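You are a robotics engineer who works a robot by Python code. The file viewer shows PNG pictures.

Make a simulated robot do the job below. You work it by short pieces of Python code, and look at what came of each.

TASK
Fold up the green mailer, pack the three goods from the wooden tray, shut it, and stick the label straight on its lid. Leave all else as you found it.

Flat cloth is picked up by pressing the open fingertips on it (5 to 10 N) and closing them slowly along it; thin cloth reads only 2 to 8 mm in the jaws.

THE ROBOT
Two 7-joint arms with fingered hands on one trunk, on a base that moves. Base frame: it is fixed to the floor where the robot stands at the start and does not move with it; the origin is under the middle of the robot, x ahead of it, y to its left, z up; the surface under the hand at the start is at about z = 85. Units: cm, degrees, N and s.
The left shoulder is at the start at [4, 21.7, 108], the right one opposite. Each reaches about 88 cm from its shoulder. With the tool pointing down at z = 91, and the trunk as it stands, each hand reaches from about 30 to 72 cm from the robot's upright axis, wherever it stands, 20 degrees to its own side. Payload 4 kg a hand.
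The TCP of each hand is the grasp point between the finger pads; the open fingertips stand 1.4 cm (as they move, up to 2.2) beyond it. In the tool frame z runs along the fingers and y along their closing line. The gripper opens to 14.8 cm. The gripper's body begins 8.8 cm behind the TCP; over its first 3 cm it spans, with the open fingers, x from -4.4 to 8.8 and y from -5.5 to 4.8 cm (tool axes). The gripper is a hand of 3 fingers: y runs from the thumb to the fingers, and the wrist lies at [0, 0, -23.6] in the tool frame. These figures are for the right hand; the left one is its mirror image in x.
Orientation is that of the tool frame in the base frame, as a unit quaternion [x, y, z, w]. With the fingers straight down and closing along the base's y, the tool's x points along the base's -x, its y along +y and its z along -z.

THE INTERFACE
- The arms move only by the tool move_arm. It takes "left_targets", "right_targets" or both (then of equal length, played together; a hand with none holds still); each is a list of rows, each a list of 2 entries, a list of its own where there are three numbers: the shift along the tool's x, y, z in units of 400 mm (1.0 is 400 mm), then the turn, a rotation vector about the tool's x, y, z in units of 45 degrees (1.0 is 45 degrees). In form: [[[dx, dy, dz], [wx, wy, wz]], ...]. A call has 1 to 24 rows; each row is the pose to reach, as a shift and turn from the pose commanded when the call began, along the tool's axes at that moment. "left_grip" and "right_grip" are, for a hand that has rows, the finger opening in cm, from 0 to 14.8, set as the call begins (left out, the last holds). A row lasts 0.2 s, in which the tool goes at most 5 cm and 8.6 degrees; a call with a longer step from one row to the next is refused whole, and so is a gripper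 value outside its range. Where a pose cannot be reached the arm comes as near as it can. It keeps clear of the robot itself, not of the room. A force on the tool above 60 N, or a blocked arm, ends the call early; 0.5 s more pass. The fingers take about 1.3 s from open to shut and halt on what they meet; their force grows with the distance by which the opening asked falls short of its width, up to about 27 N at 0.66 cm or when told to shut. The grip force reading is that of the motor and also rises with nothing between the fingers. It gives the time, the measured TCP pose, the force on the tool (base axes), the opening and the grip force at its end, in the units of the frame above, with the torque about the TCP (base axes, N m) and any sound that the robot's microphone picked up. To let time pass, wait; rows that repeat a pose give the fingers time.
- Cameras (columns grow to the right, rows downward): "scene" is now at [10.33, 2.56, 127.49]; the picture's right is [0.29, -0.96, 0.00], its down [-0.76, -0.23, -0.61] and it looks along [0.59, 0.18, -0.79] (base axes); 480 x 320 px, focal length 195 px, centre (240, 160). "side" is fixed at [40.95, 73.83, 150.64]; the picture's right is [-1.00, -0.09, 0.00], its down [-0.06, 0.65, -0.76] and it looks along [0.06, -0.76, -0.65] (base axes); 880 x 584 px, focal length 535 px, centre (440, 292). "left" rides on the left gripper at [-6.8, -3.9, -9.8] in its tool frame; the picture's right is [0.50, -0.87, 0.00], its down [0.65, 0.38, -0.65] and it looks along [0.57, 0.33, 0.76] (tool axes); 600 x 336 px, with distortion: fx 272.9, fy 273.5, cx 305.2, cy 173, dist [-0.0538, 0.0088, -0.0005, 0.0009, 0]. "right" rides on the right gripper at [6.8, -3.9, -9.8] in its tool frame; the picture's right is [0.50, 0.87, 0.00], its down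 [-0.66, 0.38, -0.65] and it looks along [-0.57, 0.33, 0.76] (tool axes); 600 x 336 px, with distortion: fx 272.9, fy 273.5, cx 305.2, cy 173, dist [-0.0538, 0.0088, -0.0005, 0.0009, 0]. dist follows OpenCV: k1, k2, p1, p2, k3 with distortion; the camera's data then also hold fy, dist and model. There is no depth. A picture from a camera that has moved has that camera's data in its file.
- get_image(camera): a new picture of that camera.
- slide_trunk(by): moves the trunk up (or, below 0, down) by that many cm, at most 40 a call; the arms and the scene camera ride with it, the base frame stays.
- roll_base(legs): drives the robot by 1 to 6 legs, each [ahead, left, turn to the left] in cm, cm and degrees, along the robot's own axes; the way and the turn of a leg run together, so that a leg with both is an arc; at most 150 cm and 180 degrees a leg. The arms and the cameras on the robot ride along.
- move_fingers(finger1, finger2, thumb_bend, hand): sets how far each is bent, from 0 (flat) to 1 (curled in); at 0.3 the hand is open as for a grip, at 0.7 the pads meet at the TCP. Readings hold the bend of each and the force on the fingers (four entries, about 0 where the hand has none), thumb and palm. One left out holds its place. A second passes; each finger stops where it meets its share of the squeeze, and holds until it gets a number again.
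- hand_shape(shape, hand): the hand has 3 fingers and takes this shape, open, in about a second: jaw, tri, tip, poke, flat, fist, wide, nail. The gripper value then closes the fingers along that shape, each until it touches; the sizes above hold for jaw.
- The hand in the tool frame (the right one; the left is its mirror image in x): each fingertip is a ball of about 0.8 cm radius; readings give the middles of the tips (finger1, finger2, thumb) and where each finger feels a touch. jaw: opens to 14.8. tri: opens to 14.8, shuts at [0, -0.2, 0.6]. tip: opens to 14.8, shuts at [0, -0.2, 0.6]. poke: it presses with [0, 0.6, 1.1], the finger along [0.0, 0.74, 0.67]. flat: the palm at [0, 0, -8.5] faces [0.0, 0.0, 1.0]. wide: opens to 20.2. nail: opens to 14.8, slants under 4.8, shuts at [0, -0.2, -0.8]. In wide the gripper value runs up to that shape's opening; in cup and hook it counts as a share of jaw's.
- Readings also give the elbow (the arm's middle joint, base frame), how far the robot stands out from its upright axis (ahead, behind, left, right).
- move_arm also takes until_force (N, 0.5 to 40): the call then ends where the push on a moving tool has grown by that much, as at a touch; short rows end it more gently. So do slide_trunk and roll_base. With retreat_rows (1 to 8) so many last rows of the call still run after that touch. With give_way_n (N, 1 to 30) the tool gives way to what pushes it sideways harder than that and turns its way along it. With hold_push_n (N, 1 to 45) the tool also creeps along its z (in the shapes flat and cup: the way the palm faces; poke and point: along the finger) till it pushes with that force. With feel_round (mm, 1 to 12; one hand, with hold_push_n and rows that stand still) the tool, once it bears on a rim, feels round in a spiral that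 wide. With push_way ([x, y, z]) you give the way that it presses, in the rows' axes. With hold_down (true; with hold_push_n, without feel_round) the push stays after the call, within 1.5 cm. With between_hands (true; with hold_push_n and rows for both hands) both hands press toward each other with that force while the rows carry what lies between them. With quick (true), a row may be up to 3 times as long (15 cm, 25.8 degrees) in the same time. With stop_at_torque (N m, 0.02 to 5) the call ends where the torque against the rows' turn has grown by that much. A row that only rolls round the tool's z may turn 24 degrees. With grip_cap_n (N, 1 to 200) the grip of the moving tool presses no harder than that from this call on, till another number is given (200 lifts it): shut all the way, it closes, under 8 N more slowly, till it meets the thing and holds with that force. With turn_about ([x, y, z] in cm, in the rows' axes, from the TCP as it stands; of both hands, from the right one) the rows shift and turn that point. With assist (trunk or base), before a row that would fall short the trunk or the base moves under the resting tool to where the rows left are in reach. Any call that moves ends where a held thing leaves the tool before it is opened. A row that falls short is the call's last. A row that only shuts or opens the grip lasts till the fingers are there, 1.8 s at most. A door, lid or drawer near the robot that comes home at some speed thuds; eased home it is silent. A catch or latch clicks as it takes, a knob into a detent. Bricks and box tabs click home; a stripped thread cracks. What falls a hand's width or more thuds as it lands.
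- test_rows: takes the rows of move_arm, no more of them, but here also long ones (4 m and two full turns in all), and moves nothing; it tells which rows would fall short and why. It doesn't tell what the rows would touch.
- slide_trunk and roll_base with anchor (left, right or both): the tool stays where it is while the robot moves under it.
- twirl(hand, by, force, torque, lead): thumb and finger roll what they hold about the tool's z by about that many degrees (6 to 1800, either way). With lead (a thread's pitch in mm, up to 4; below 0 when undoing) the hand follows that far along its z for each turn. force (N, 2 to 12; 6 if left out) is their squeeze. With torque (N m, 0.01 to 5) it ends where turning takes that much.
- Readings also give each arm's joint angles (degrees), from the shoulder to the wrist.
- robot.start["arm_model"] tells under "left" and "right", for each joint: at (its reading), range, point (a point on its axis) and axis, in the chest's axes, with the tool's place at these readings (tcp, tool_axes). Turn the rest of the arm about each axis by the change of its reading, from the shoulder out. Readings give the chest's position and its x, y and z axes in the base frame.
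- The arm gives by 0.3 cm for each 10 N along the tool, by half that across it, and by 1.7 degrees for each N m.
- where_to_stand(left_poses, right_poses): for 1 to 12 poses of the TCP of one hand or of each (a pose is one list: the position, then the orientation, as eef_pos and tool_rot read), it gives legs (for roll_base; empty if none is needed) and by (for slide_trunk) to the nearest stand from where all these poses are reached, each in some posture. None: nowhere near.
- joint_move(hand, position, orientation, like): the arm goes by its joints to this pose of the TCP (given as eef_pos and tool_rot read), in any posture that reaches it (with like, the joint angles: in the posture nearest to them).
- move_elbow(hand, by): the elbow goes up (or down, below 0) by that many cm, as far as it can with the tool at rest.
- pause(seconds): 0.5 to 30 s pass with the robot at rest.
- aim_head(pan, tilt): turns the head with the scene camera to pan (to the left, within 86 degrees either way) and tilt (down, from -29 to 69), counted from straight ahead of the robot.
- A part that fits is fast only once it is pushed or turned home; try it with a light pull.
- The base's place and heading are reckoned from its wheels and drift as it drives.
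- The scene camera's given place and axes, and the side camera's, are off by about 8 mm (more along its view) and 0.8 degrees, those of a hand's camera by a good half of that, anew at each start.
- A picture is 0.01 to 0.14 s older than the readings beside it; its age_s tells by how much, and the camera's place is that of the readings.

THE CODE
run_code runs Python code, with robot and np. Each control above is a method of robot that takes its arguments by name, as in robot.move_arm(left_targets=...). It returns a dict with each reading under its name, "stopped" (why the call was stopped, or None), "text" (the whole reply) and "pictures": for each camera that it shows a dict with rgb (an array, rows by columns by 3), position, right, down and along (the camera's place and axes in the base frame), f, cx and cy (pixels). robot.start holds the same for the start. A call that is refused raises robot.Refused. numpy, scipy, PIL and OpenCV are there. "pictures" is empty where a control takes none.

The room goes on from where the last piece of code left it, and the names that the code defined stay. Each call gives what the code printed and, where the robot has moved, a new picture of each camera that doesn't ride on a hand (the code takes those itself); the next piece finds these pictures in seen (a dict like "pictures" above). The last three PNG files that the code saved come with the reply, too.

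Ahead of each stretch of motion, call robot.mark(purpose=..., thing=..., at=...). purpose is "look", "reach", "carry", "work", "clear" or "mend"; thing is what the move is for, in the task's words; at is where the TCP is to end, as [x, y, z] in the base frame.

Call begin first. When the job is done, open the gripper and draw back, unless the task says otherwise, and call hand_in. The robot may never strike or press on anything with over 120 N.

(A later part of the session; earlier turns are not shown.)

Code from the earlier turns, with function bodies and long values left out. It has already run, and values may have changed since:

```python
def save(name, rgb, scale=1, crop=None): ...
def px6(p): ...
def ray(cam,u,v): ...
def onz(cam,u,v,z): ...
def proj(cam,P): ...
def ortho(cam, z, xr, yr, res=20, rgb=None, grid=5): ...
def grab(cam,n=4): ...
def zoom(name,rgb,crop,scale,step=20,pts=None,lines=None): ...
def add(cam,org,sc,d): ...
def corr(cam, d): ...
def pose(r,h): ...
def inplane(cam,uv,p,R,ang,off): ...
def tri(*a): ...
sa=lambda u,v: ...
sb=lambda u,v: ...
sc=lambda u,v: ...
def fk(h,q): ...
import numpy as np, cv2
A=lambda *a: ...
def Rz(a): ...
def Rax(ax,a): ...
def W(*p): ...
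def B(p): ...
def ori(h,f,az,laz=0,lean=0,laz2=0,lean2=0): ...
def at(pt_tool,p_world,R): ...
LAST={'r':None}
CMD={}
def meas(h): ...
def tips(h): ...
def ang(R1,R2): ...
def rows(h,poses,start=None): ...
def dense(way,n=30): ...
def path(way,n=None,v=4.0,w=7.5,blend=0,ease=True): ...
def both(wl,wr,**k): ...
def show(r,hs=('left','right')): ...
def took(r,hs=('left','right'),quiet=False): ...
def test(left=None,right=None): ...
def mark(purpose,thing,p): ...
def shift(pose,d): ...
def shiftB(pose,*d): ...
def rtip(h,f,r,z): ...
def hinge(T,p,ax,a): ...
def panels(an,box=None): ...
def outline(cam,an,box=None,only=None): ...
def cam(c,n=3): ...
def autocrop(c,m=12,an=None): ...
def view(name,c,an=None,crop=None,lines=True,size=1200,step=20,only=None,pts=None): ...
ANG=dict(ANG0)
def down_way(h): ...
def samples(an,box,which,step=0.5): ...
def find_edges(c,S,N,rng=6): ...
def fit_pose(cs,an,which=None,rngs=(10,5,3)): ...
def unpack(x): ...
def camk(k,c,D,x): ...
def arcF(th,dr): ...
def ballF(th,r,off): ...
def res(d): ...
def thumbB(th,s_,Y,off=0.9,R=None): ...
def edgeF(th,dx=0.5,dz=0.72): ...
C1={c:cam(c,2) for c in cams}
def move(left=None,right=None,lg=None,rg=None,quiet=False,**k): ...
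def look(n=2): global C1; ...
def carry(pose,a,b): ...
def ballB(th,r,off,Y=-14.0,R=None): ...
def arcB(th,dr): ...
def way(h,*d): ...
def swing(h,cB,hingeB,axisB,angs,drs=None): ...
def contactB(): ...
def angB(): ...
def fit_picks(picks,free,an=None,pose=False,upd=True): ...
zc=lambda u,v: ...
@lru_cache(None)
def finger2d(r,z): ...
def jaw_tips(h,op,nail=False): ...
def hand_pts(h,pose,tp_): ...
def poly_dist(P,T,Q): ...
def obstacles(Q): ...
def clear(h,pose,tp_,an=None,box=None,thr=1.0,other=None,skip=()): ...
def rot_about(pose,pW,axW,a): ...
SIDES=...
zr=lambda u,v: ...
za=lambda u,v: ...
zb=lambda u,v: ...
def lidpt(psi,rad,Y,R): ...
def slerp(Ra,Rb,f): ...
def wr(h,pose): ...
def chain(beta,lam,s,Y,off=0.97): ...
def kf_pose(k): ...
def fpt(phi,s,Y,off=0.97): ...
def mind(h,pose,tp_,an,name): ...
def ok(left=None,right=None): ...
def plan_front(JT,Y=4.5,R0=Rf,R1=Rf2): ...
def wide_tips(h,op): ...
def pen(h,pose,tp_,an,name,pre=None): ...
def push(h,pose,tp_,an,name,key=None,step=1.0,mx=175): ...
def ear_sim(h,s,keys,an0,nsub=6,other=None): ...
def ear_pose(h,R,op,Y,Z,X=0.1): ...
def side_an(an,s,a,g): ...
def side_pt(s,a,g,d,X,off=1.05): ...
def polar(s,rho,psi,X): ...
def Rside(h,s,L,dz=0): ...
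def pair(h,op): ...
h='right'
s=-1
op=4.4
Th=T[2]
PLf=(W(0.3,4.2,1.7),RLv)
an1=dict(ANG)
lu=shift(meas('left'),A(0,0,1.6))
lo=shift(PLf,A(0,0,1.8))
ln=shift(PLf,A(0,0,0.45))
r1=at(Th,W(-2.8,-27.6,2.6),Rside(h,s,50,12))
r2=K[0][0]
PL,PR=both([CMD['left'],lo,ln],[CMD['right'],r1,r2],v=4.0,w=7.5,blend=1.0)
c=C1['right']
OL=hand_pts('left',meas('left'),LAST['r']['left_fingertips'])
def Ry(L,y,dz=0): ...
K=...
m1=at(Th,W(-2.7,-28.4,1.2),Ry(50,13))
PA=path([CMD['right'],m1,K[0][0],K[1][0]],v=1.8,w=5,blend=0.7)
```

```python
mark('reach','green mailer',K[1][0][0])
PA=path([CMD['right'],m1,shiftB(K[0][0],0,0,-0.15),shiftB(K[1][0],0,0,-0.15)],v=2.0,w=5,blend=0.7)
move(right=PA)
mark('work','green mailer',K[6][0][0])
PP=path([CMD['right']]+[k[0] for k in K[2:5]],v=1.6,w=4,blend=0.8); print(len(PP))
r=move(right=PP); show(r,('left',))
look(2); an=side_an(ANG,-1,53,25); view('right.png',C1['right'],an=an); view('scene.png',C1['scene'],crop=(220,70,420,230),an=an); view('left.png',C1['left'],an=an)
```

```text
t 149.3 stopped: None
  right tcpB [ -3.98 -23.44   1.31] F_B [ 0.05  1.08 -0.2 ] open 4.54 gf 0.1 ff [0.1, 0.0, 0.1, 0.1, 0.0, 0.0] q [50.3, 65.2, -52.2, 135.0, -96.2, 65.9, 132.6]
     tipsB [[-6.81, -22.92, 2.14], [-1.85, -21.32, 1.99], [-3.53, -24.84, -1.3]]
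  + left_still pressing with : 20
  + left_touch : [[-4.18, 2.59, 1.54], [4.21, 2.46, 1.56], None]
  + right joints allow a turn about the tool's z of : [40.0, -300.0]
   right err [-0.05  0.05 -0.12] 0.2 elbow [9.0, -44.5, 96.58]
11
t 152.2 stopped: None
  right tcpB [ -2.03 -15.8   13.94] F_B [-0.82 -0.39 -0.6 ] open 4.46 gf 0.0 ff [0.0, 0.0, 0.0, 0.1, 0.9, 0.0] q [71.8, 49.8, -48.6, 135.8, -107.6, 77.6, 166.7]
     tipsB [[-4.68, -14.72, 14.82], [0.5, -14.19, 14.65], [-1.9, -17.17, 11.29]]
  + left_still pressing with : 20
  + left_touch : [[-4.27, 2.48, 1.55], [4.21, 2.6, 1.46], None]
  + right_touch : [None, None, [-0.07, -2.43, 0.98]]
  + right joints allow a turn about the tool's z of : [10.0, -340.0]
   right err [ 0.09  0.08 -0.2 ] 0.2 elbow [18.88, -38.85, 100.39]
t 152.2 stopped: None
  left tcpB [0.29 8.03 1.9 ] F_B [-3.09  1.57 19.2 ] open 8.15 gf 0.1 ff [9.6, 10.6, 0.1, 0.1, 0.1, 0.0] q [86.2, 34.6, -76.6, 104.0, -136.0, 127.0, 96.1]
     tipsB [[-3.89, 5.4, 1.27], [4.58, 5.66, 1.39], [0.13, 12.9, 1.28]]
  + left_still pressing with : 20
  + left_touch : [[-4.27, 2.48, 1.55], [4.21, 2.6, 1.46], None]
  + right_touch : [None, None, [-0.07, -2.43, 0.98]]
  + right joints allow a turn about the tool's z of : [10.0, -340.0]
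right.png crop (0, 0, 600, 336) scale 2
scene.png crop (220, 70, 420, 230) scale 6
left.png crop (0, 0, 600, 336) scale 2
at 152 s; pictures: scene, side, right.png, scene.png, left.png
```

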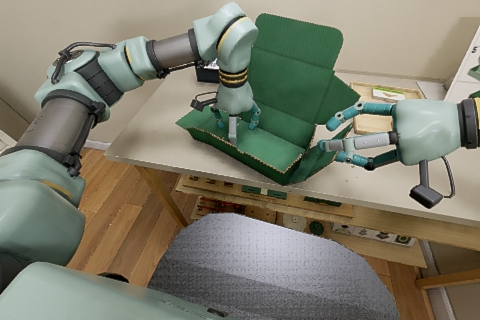

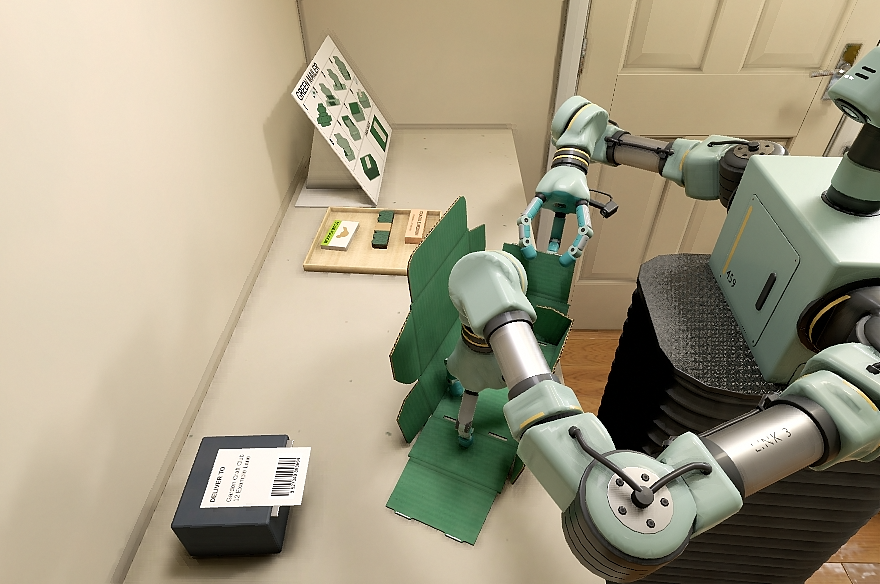

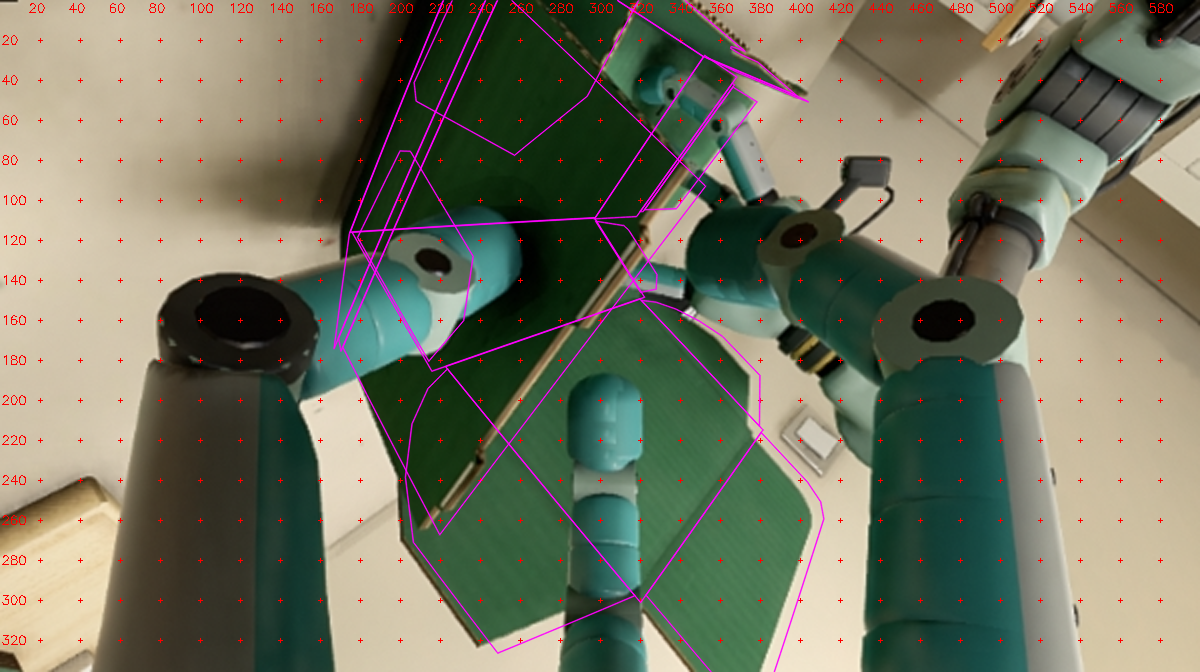

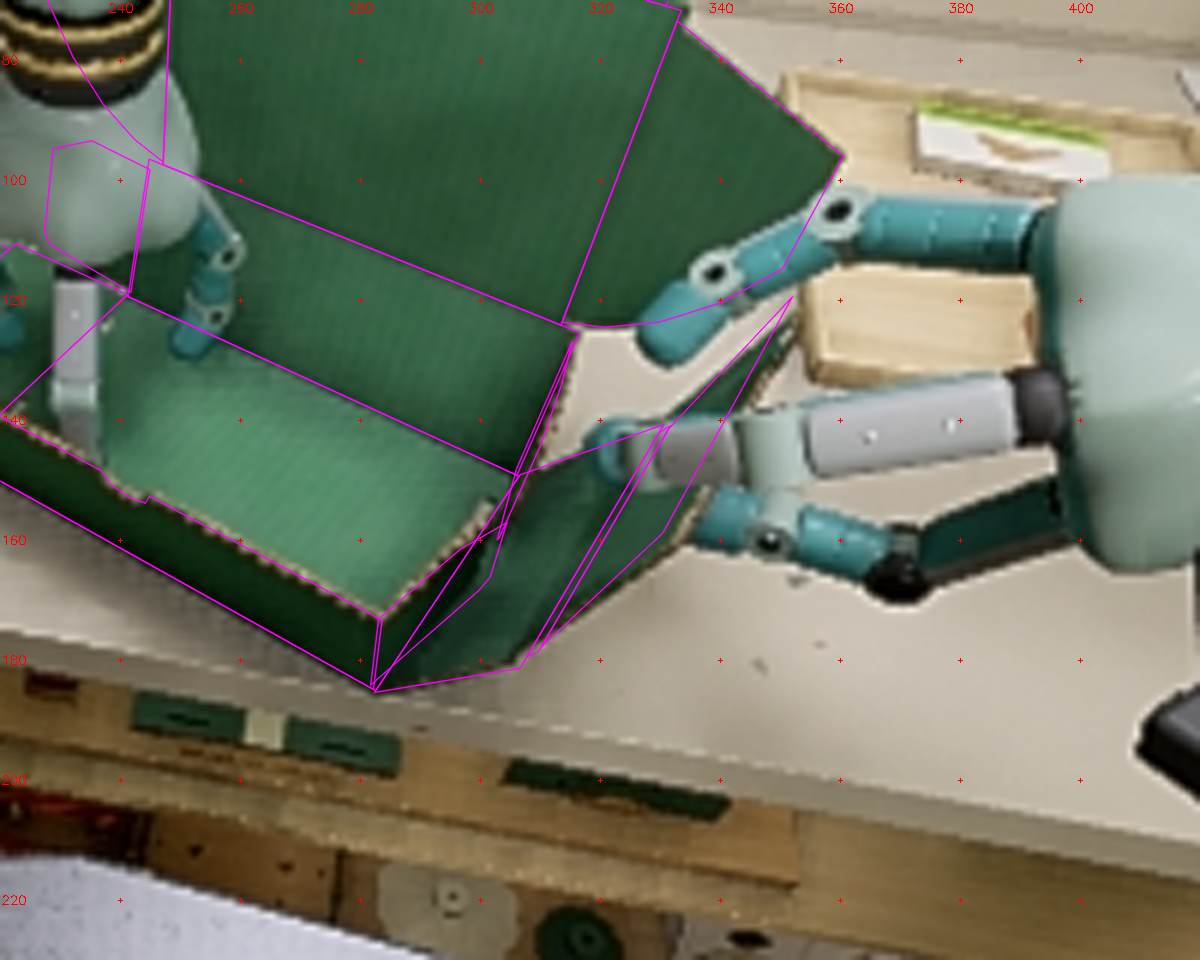

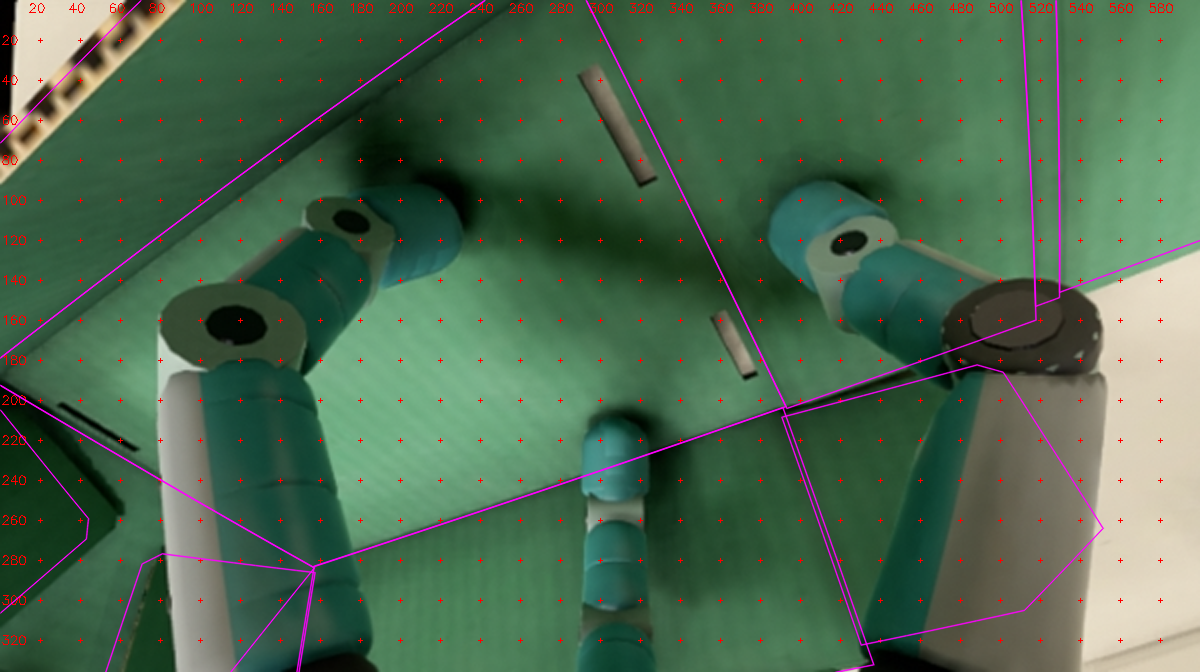

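```python
def keysR(dz=0,y=0,X=-0.3):
    Rr=lambda L: Ry(L,y,dz)
    return [(at(Th,polar(s,12.9,85,-1.3),Rr(57)),op,76,30),(at(Th,side_pt(s,90,42,5.4,-0.7),Rr(62)),op,90,42),
   (at(Th,side_pt(s,90,44,1.8,-0.4),Rr(60)),op,90,44),(at(pair(h,op),side_pt(s,90,48,5.8,X),Rr(42)),op,90,48),
   (at(pair(h,8.5),side_pt(s,90,62,5.7,X),Rr(36)),8.5,90,62),(at(pair(h,8.5),side_pt(s,90,90,5.5,X),Rr(25)),8.5,90,90),
   (at(pair(h,8.0),side_pt(s,90,115,5.3,X),Rr(14)),8.0,90,115),(at(pair(h,6.0),side_pt(s,90,140,5.2,X),Rr(6)),6.0,90,140),(at(pair(h,3.2),side_pt(s,90,162,5.2,X),Rr(2)),3.2,90,162)]
for dz,y in((0,0),(8,0),(0,8),(8,8)):
    KK=keysR(dz,y); PP=path([CMD['right']]+[k[0] for k in KK],n=24,blend=0.3)
    t=robot.test_rows(right_targets=rows('right',PP)); print(dz,y,t['text'][:200])
```

```text
0 0 every row is in reach
right fingertips at the last pose, as now bent (base frame): [[31.2, 11.5, 88.1], [36.0, 9.8, 88.0], [32.1, 6.4, 87.8]]
8 0 every row is in reach
right fingertips at the last pose, as now bent (base frame): [[31.1, 11.1, 88.1], [36.1, 10.1, 88.0], [32.6, 6.2, 87.8]]
0 8 every row is in reach
right fingertips at the last pose, as now bent (base frame): [[31.1, 11.1, 88.1], [36.1, 10.1, 88.0], [32.6, 6.2, 87.8]]
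8 8 every row is in reach
right fingertips at the last pose, as now bent (base frame): [[31.0, 10.8, 88.1], [36.1, 10.5, 88.0], [33.2, 6.2, 87.8]]
at 152 s; pictures: scene, side
```

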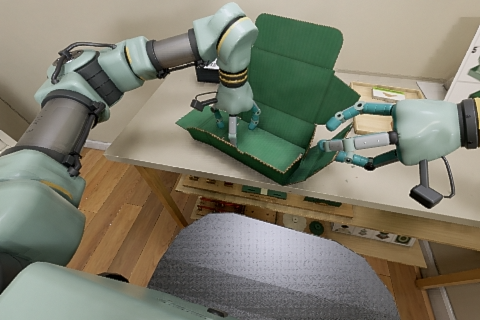

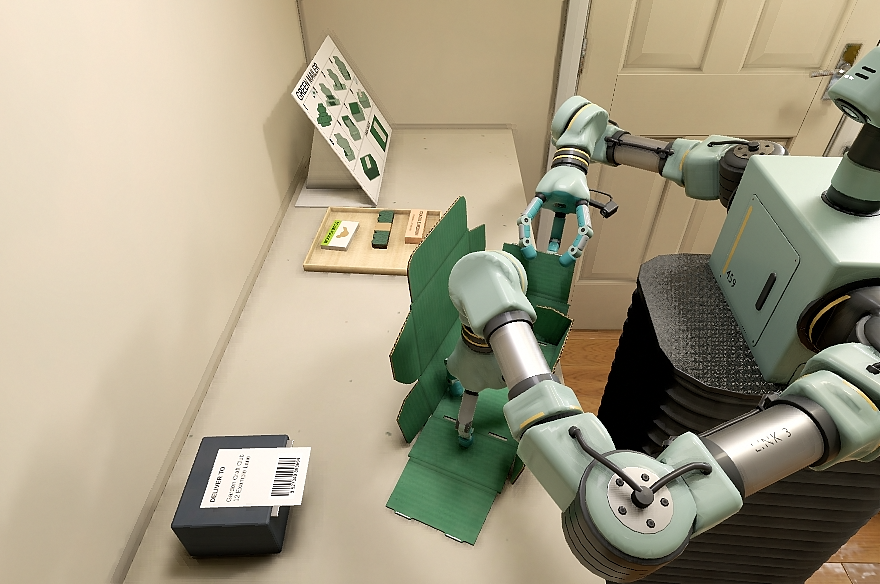

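```python
KK=keysR(4,2)
PP=path([CMD['right']]+[k[0] for k in KK[:2]],v=1.4,w=3,blend=0.8); print(len(PP))
r=move(right=PP); show(r,('left',))
look(2); an=side_an(dict(ANG,eFR=90,eBR=90),-1,90,42); view('right.png',C1['right'],an=an); view('scene.png',C1['scene'],crop=(240,80,380,200),an=an,step=10); view('side.png',C1['side'],crop=(440,220,620,400),an=an)
```

```text
8
t 154.4 stopped: None
  right tcpB [-0.89 -6.61 15.59] F_B [-1.45 -2.2   0.3 ] open 4.43 gf 0.0 ff [0.0, 0.1, 0.0, 0.0, 2.2, 0.1] q [69.5, 35.9, -49.8, 131.3, -123.2, 73.3, 172.8]
     tipsB [[-3.58, -5.66, 16.5], [1.61, -5.2, 16.71], [-0.63, -7.5, 12.75]]
  + left_still pressing with : 20
  + left_touch : [[-4.32, 2.57, 1.46], [4.25, 2.59, 1.55], None]
  + right_touch : [None, None, [-0.45, -3.21, 1.44]]
  + right joints allow a turn about the tool's z of : [40.0, -360.0]
   right err [ 0.05  0.21 -0.2 ] 0.2 elbow [23.64, -32.14, 96.84]
t 154.4 stopped: None
  left tcpB [0.3  7.99 1.86] F_B [-0.77  1.   19.8 ] open 8.15 gf 0.1 ff [10.7, 8.3, 0.1, 0.0, 0.0, 0.0] q [86.5, 34.5, -76.7, 103.8, -135.8, 127.3, 95.9]
     tipsB [[-3.8, 5.58, 1.2], [4.63, 5.72, 1.18], [0.13, 12.86, 1.24]]
  + left_still pressing with : 20
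  + left_touch : [[-4.32, 2.57, 1.46], [4.25, 2.59, 1.55], None]
  + right_touch : [None, None, [-0.45, -3.21, 1.44]]
  + right joints allow a turn about the tool's z of : [40.0, -360.0]
right.png crop (0, 0, 600, 336) scale 2
scene.png crop (240, 80, 380, 200) scale 8
side.png crop (440, 220, 620, 400) scale 6
at 154 s; pictures: scene, side, right.png, scene.png, side.png
```

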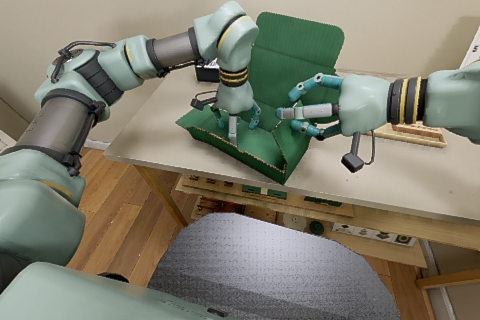

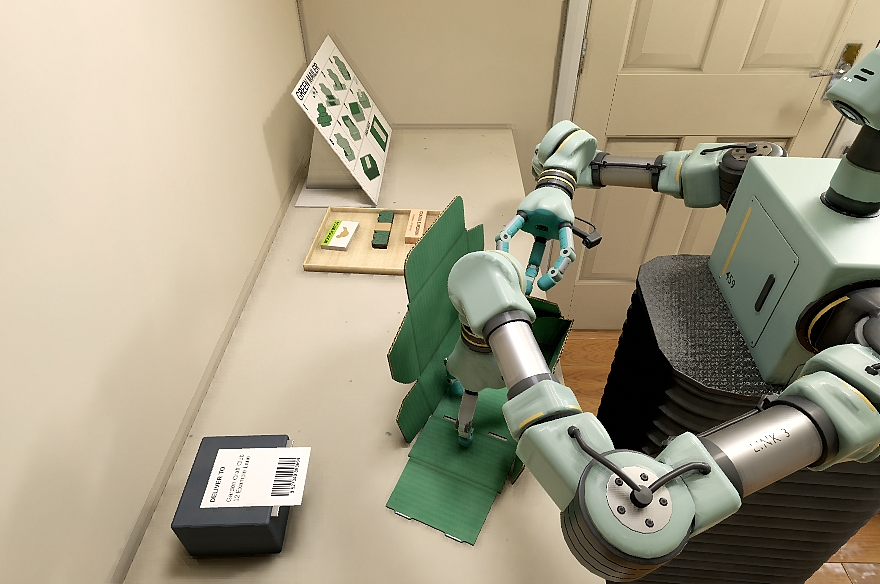

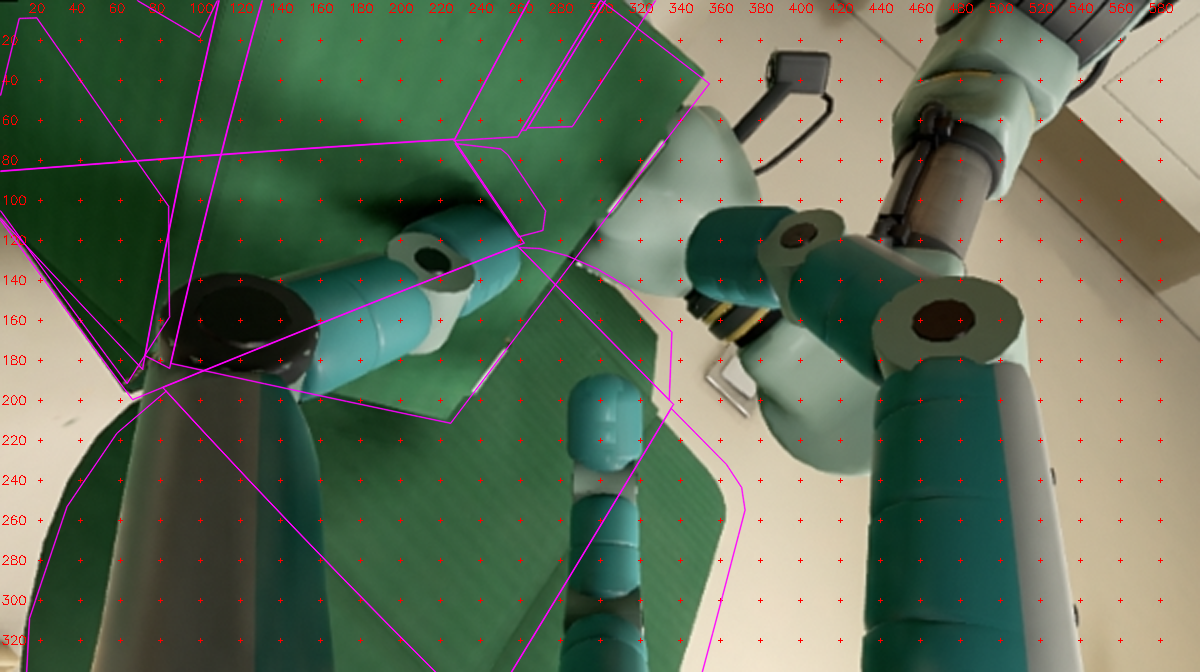

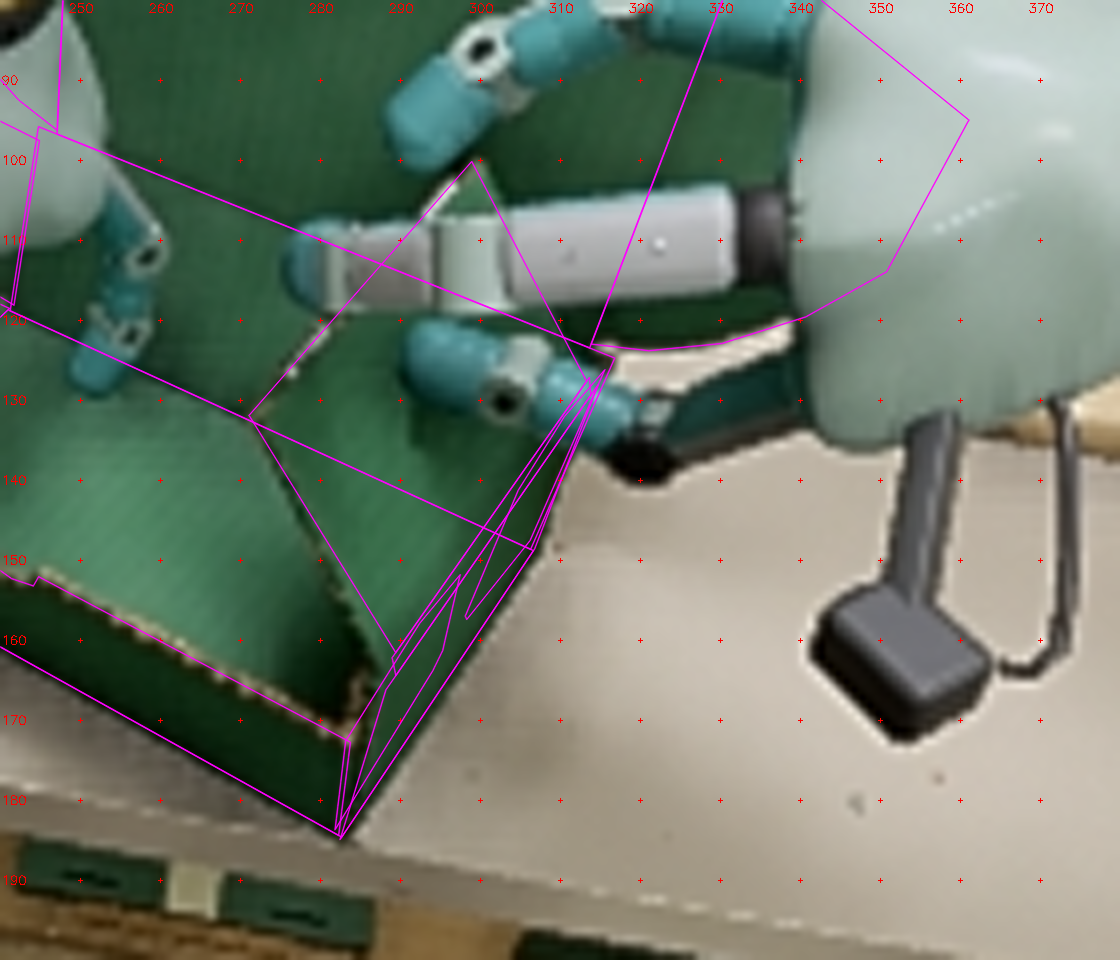

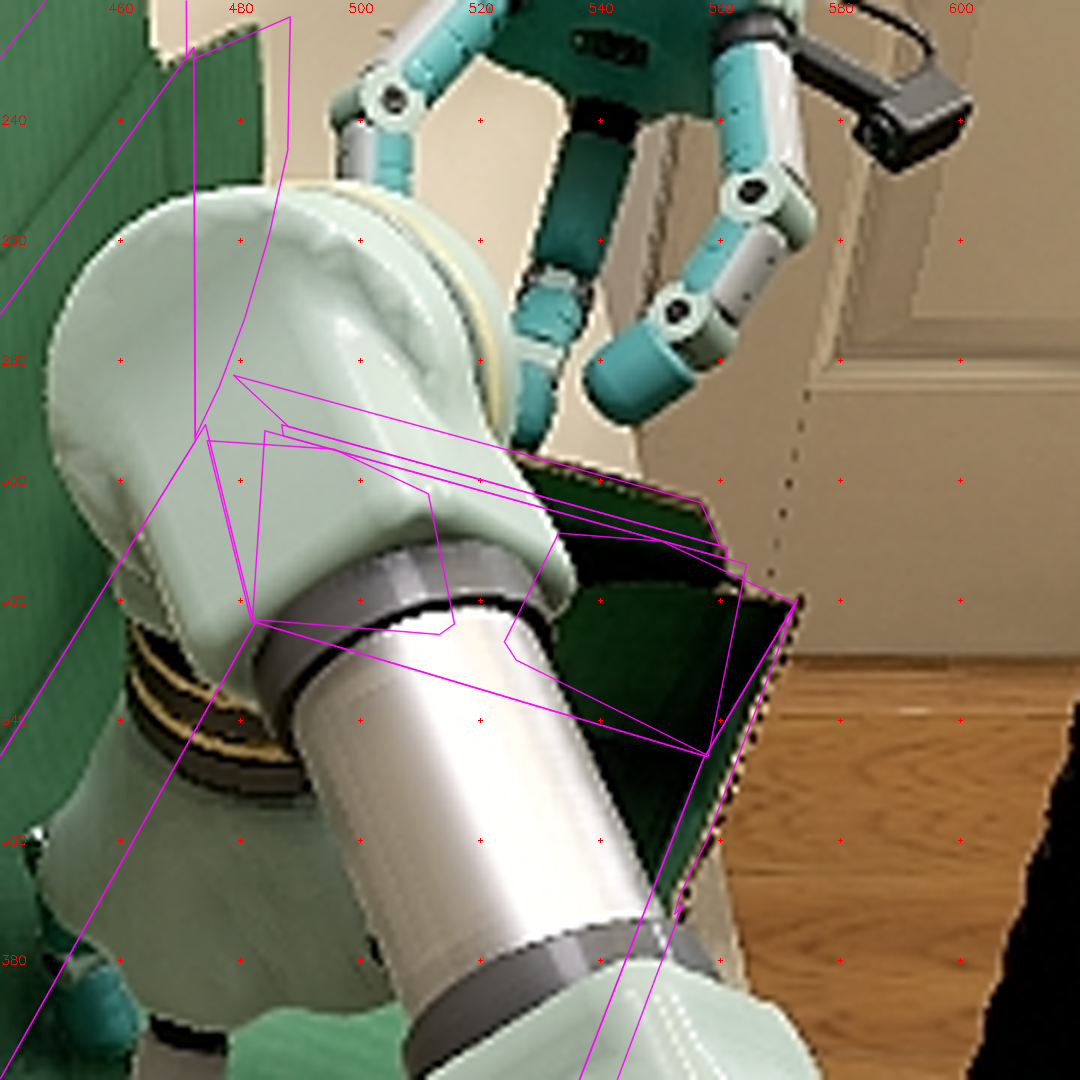

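```python
Rr=lambda L: Ry(L,2,4)
ka=at(Th,side_pt(s,91,35,2.7,-0.5),Rr(63)); kb=at(pair(h,op),side_pt(s,91,44,5.9,-0.3),Rr(41))
kc=at(pair(h,8.5),side_pt(s,90,64,5.8,-0.2),Rr(36)); kd=at(pair(h,8.5),side_pt(s,90,90,5.6,-0.1),Rr(25))
PP=path([CMD['right'],ka,kb],v=1.5,w=5,blend=0.5); print(len(PP))
r=move(right=PP)
if r['right_finger forces'][0]+r['right_finger forces'][1]>0.4 and not r['stopped']:
    PP=path([CMD['right'],kc,kd],v=1.0,w=3.5,blend=0.5); print(len(PP))
    r=move(right=PP,rg=8.5); an=side_an(dict(ANG,eFR=90,eBR=90),-1,90,90)
else: an=side_an(dict(ANG,eFR=90,eBR=90),-1,90,44)
look(2); view('right.png',C1['right'],an=an); view('scene.png',C1['scene'],crop=(240,80,380,200),an=an,step=10); view('left.png',C1['left'],an=an)
```

```text
8
t 156.7 stopped: None
  right tcpB [-0.12 -8.34 12.39] F_B [-0.96 -1.5   1.4 ] open 4.42 gf 0.1 ff [0.1, 1.7, 0.0, 0.0, 0.0, 0.0] q [78.7, 31.3, -55.2, 124.7, -123.6, 96.1, 164.3]
     tipsB [[-2.82, -7.13, 12.87], [2.19, -6.6, 13.02], [0.18, -10.22, 9.93]]
  + left_still pressing with : 20
  + left_touch : [[-4.26, 2.6, 1.36], [4.41, 2.76, 1.41], None]
  + right_touch : [None, [-2.23, 1.9, 1.48], None]
  + right joints allow a turn about the tool's z of : [40.0, -350.0]
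   right err [ 0.02  0.13 -0.14] 0.2 elbow [26.66, -29.24, 101.68]
7
t 158.7 stopped: None
  right tcpB [ 0.12 -7.07  8.57] F_B [ 0.02 -1.26  2.7 ] open 8.55 gf 0.1 ff [2.7, 0.1, 0.0, 0.0, 0.3, 0.1] q [85.8, 24.2, -66.9, 116.3, -125.4, 105.3, 161.2]
     tipsB [[-4.52, -4.93, 8.98], [4.29, -4.13, 9.25], [0.65, -11.38, 5.95]]
  + left_still pressing with : 20
  + left_touch : [[-4.28, 2.58, 1.5], [4.46, 2.62, 1.57], None]
  + right_touch : [[4.79, 2.13, 1.57], None, None]
  + right joints allow a turn about the tool's z of : [40.0, -340.0]
   right err [-0.04  0.17  0.03] 0.1 elbow [28.93, -24.85, 104.79]
right.png crop (0, 0, 600, 336) scale 2
scene.png crop (240, 80, 380, 200) scale 8
left.png crop (0, 0, 600, 336) scale 2
at 159 s; pictures: scene, side, right.png, scene.png, left.png
```

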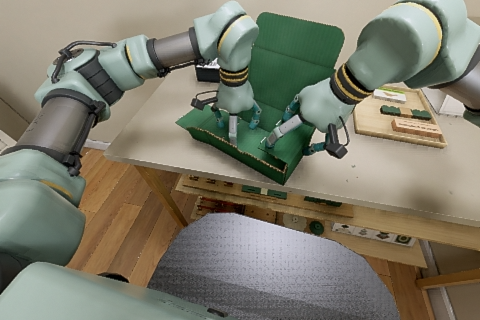

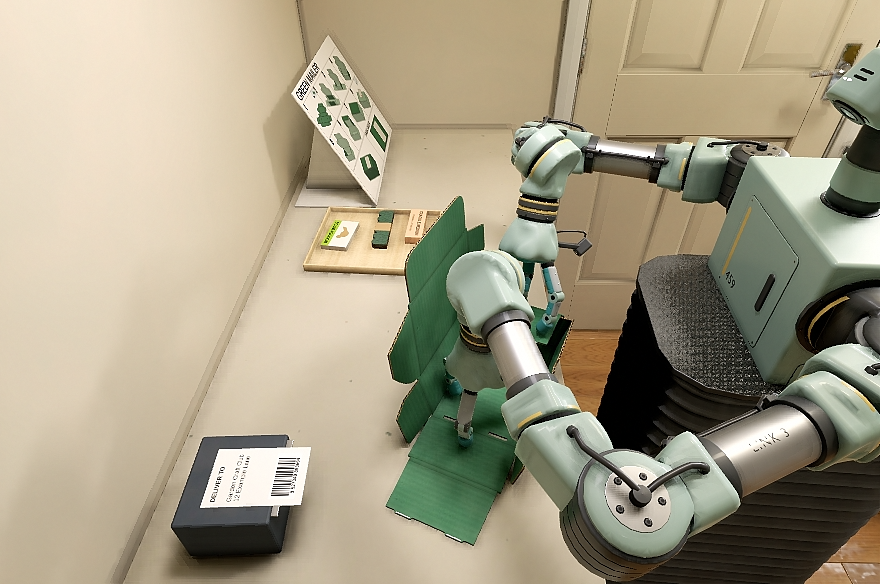

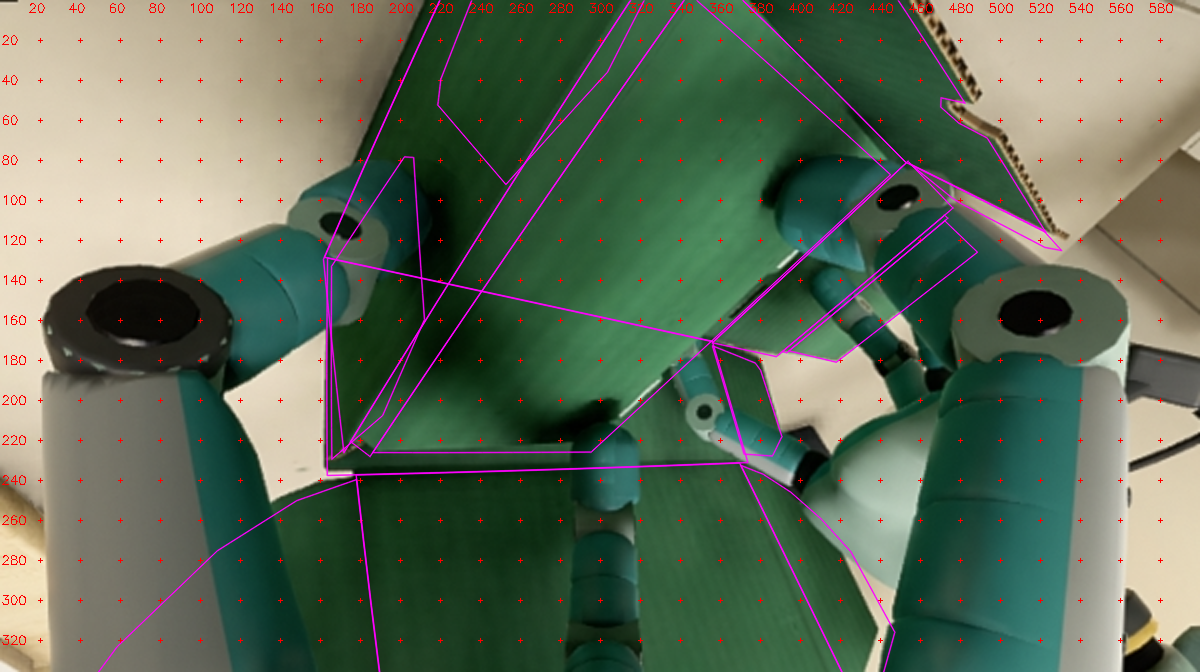

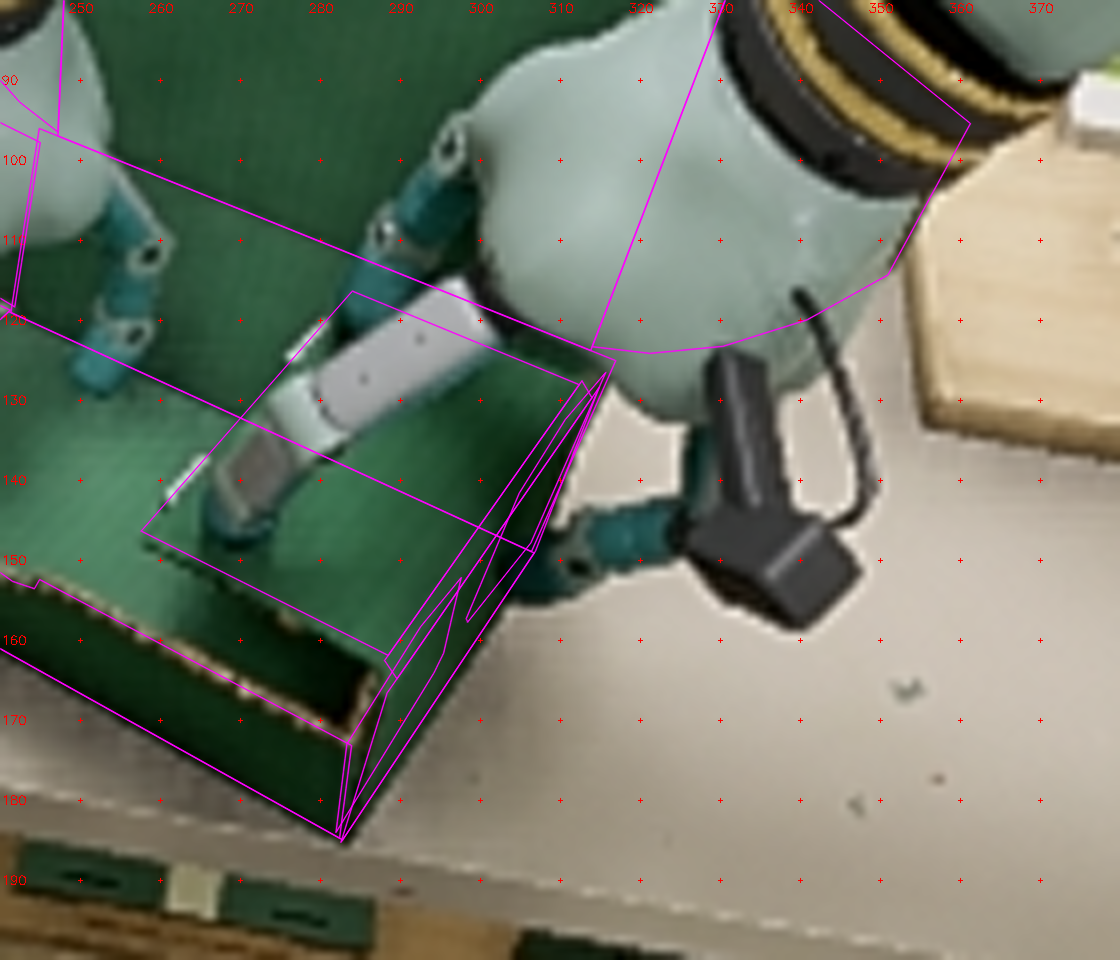

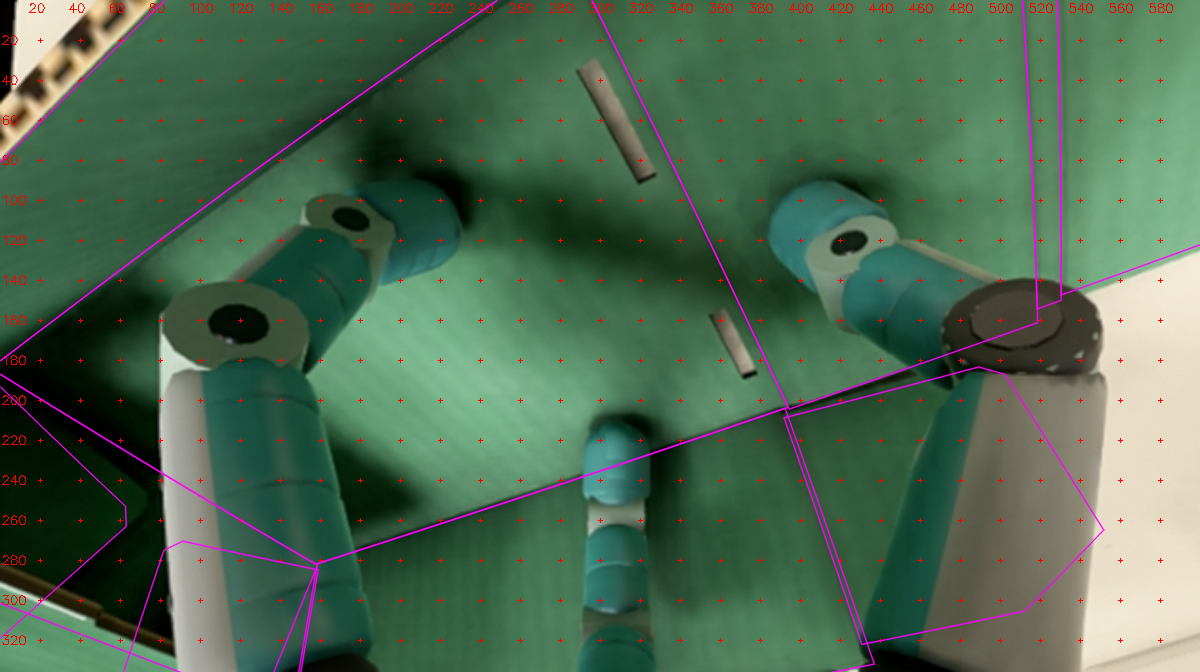

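```python
def pinch_pose(op_,L,Yth,Zth,X=-0.1,Rr=Rr):
    T_=wide_tips(h,op_); R=Rr(L); P=at(T_[2],W(0,Yth,Zth),R); c=B(P[0]+R@pair(h,op_)); P=shiftB(P,X-c[0],0,0); return P
def gam_for(P,op_,a=88,g0=60):
    an=side_an(ANG,s,a,g0)
    for g in np.arange(g0,181,1.0):
        an=side_an(ANG,s,a,g); N,Q,Rr_=hand_pts(h,P,wide_tips(h,op_)); Pn,T=panels(an)['i'+('L' if s>0 else 'R')]
        sg=((Q-Pn[0])@T[:3,2]); idx=[i for i,n in enumerate(N) if n.startswith(('f0','f1'))]
        d=poly_dist(Pn,T,Q)-0.12-Rr_
        if d[idx].min()>0 and sg[N.index('f0_tip')]<0: break
    tp=Q[N.index('f0_tip')]; return g,round(float((tp-Pn[0])@T[:3,1]*s),1)
st=[(8.0,14,-12.05,5.0),(8.0,8,-12.1,4.6),(5.4,4,-12.05,3.5),(3.0,1,-12.0,2.8),(1.2,0,-11.9,2.4)]
PS=[pinch_pose(*x) for x in st]
for x,P in zip(st,PS): print(x,B(P[0]).round(1),B(P[0]+P[1]@pair(h,x[0])).round(1),gam_for(P,x[0]),clear(h,P,wide_tips(h,x[0]),ANG,thr=1.0,other=OL,skip=('oR','sR','iR','eFR','eBR')))
print(ok(right=PS))
PP=path([CMD['right'],PS[0],PS[1]],v=0.8,w=3,blend=0.3); print(len(PP))
r=move(right=PP,rg=8.0)
look(2); an=side_an(dict(ANG,eFR=90,eBR=90),-1,89,120); view('right.png',C1['right'],an=an); view('scene.png',C1['scene'],crop=(240,80,380,200),an=an,step=10,lines=False); view('left.png',C1['left'],an=an,lines=False)
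```

```text
(8.0, 14, -12.05, 5.0) [ 0.2 -7.6  6.7] [-0.1 -5.1  6.7] (np.float64(118.0), 5.0) 
(8.0, 8, -12.1, 4.6) [ 0.2 -7.5  5.9] [-0.1 -5.   5.6] (np.float64(127.0), 5.4) 
(5.4, 4, -12.05, 3.5) [ 0.1 -8.6  4.3] [-0.1 -6.8  3.9] (np.float64(154.0), 5.0) 
(3.0, 1, -12.0, 2.8) [ 0.  -9.7  3.4] [-0.1 -8.6  2.9] (np.float64(175.0), 4.9) 
(1.2, 0, -11.9, 2.4) [ -0.  -10.5   3. ] [-0.1 -9.8  2.4] (np.float64(180.0), 5.2) 
OK
7
t 160.8 stopped: None
  right tcpB [ 0.25 -7.22  7.01] F_B [-0.82 -0.39 26.5 ] open 6.65 gf 0.7 ff [16.5, 5.9, 0.0, 0.0, 3.1, 0.0] q [93.6, 16.7, -77.1, 106.1, -123.6, 114.9, 155.7]
     tipsB [[-2.79, -5.31, 7.13], [3.16, -4.85, 6.96], [0.65, -11.28, 5.75]]
  + left_still pressing with : 20
  + left_touch : [[-4.39, 2.59, 1.49], [4.25, 2.75, 1.5], None]
  + right_touch : [[2.86, 1.78, 1.1], [-3.37, 1.59, 1.41], [-0.14, -3.7, 0.76]]
  + right joints allow a turn about the tool's z of : [40.0, -330.0]
   right err [0.1  0.24 1.15] 1.0 elbow [30.14, -19.96, 108.83]
right.png crop (0, 0, 600, 336) scale 2
scene.png crop (240, 80, 380, 200) scale 8
left.png crop (0, 0, 600, 336) scale 2
at 161 s; pictures: scene, side, right.png, scene.png, left.png
```

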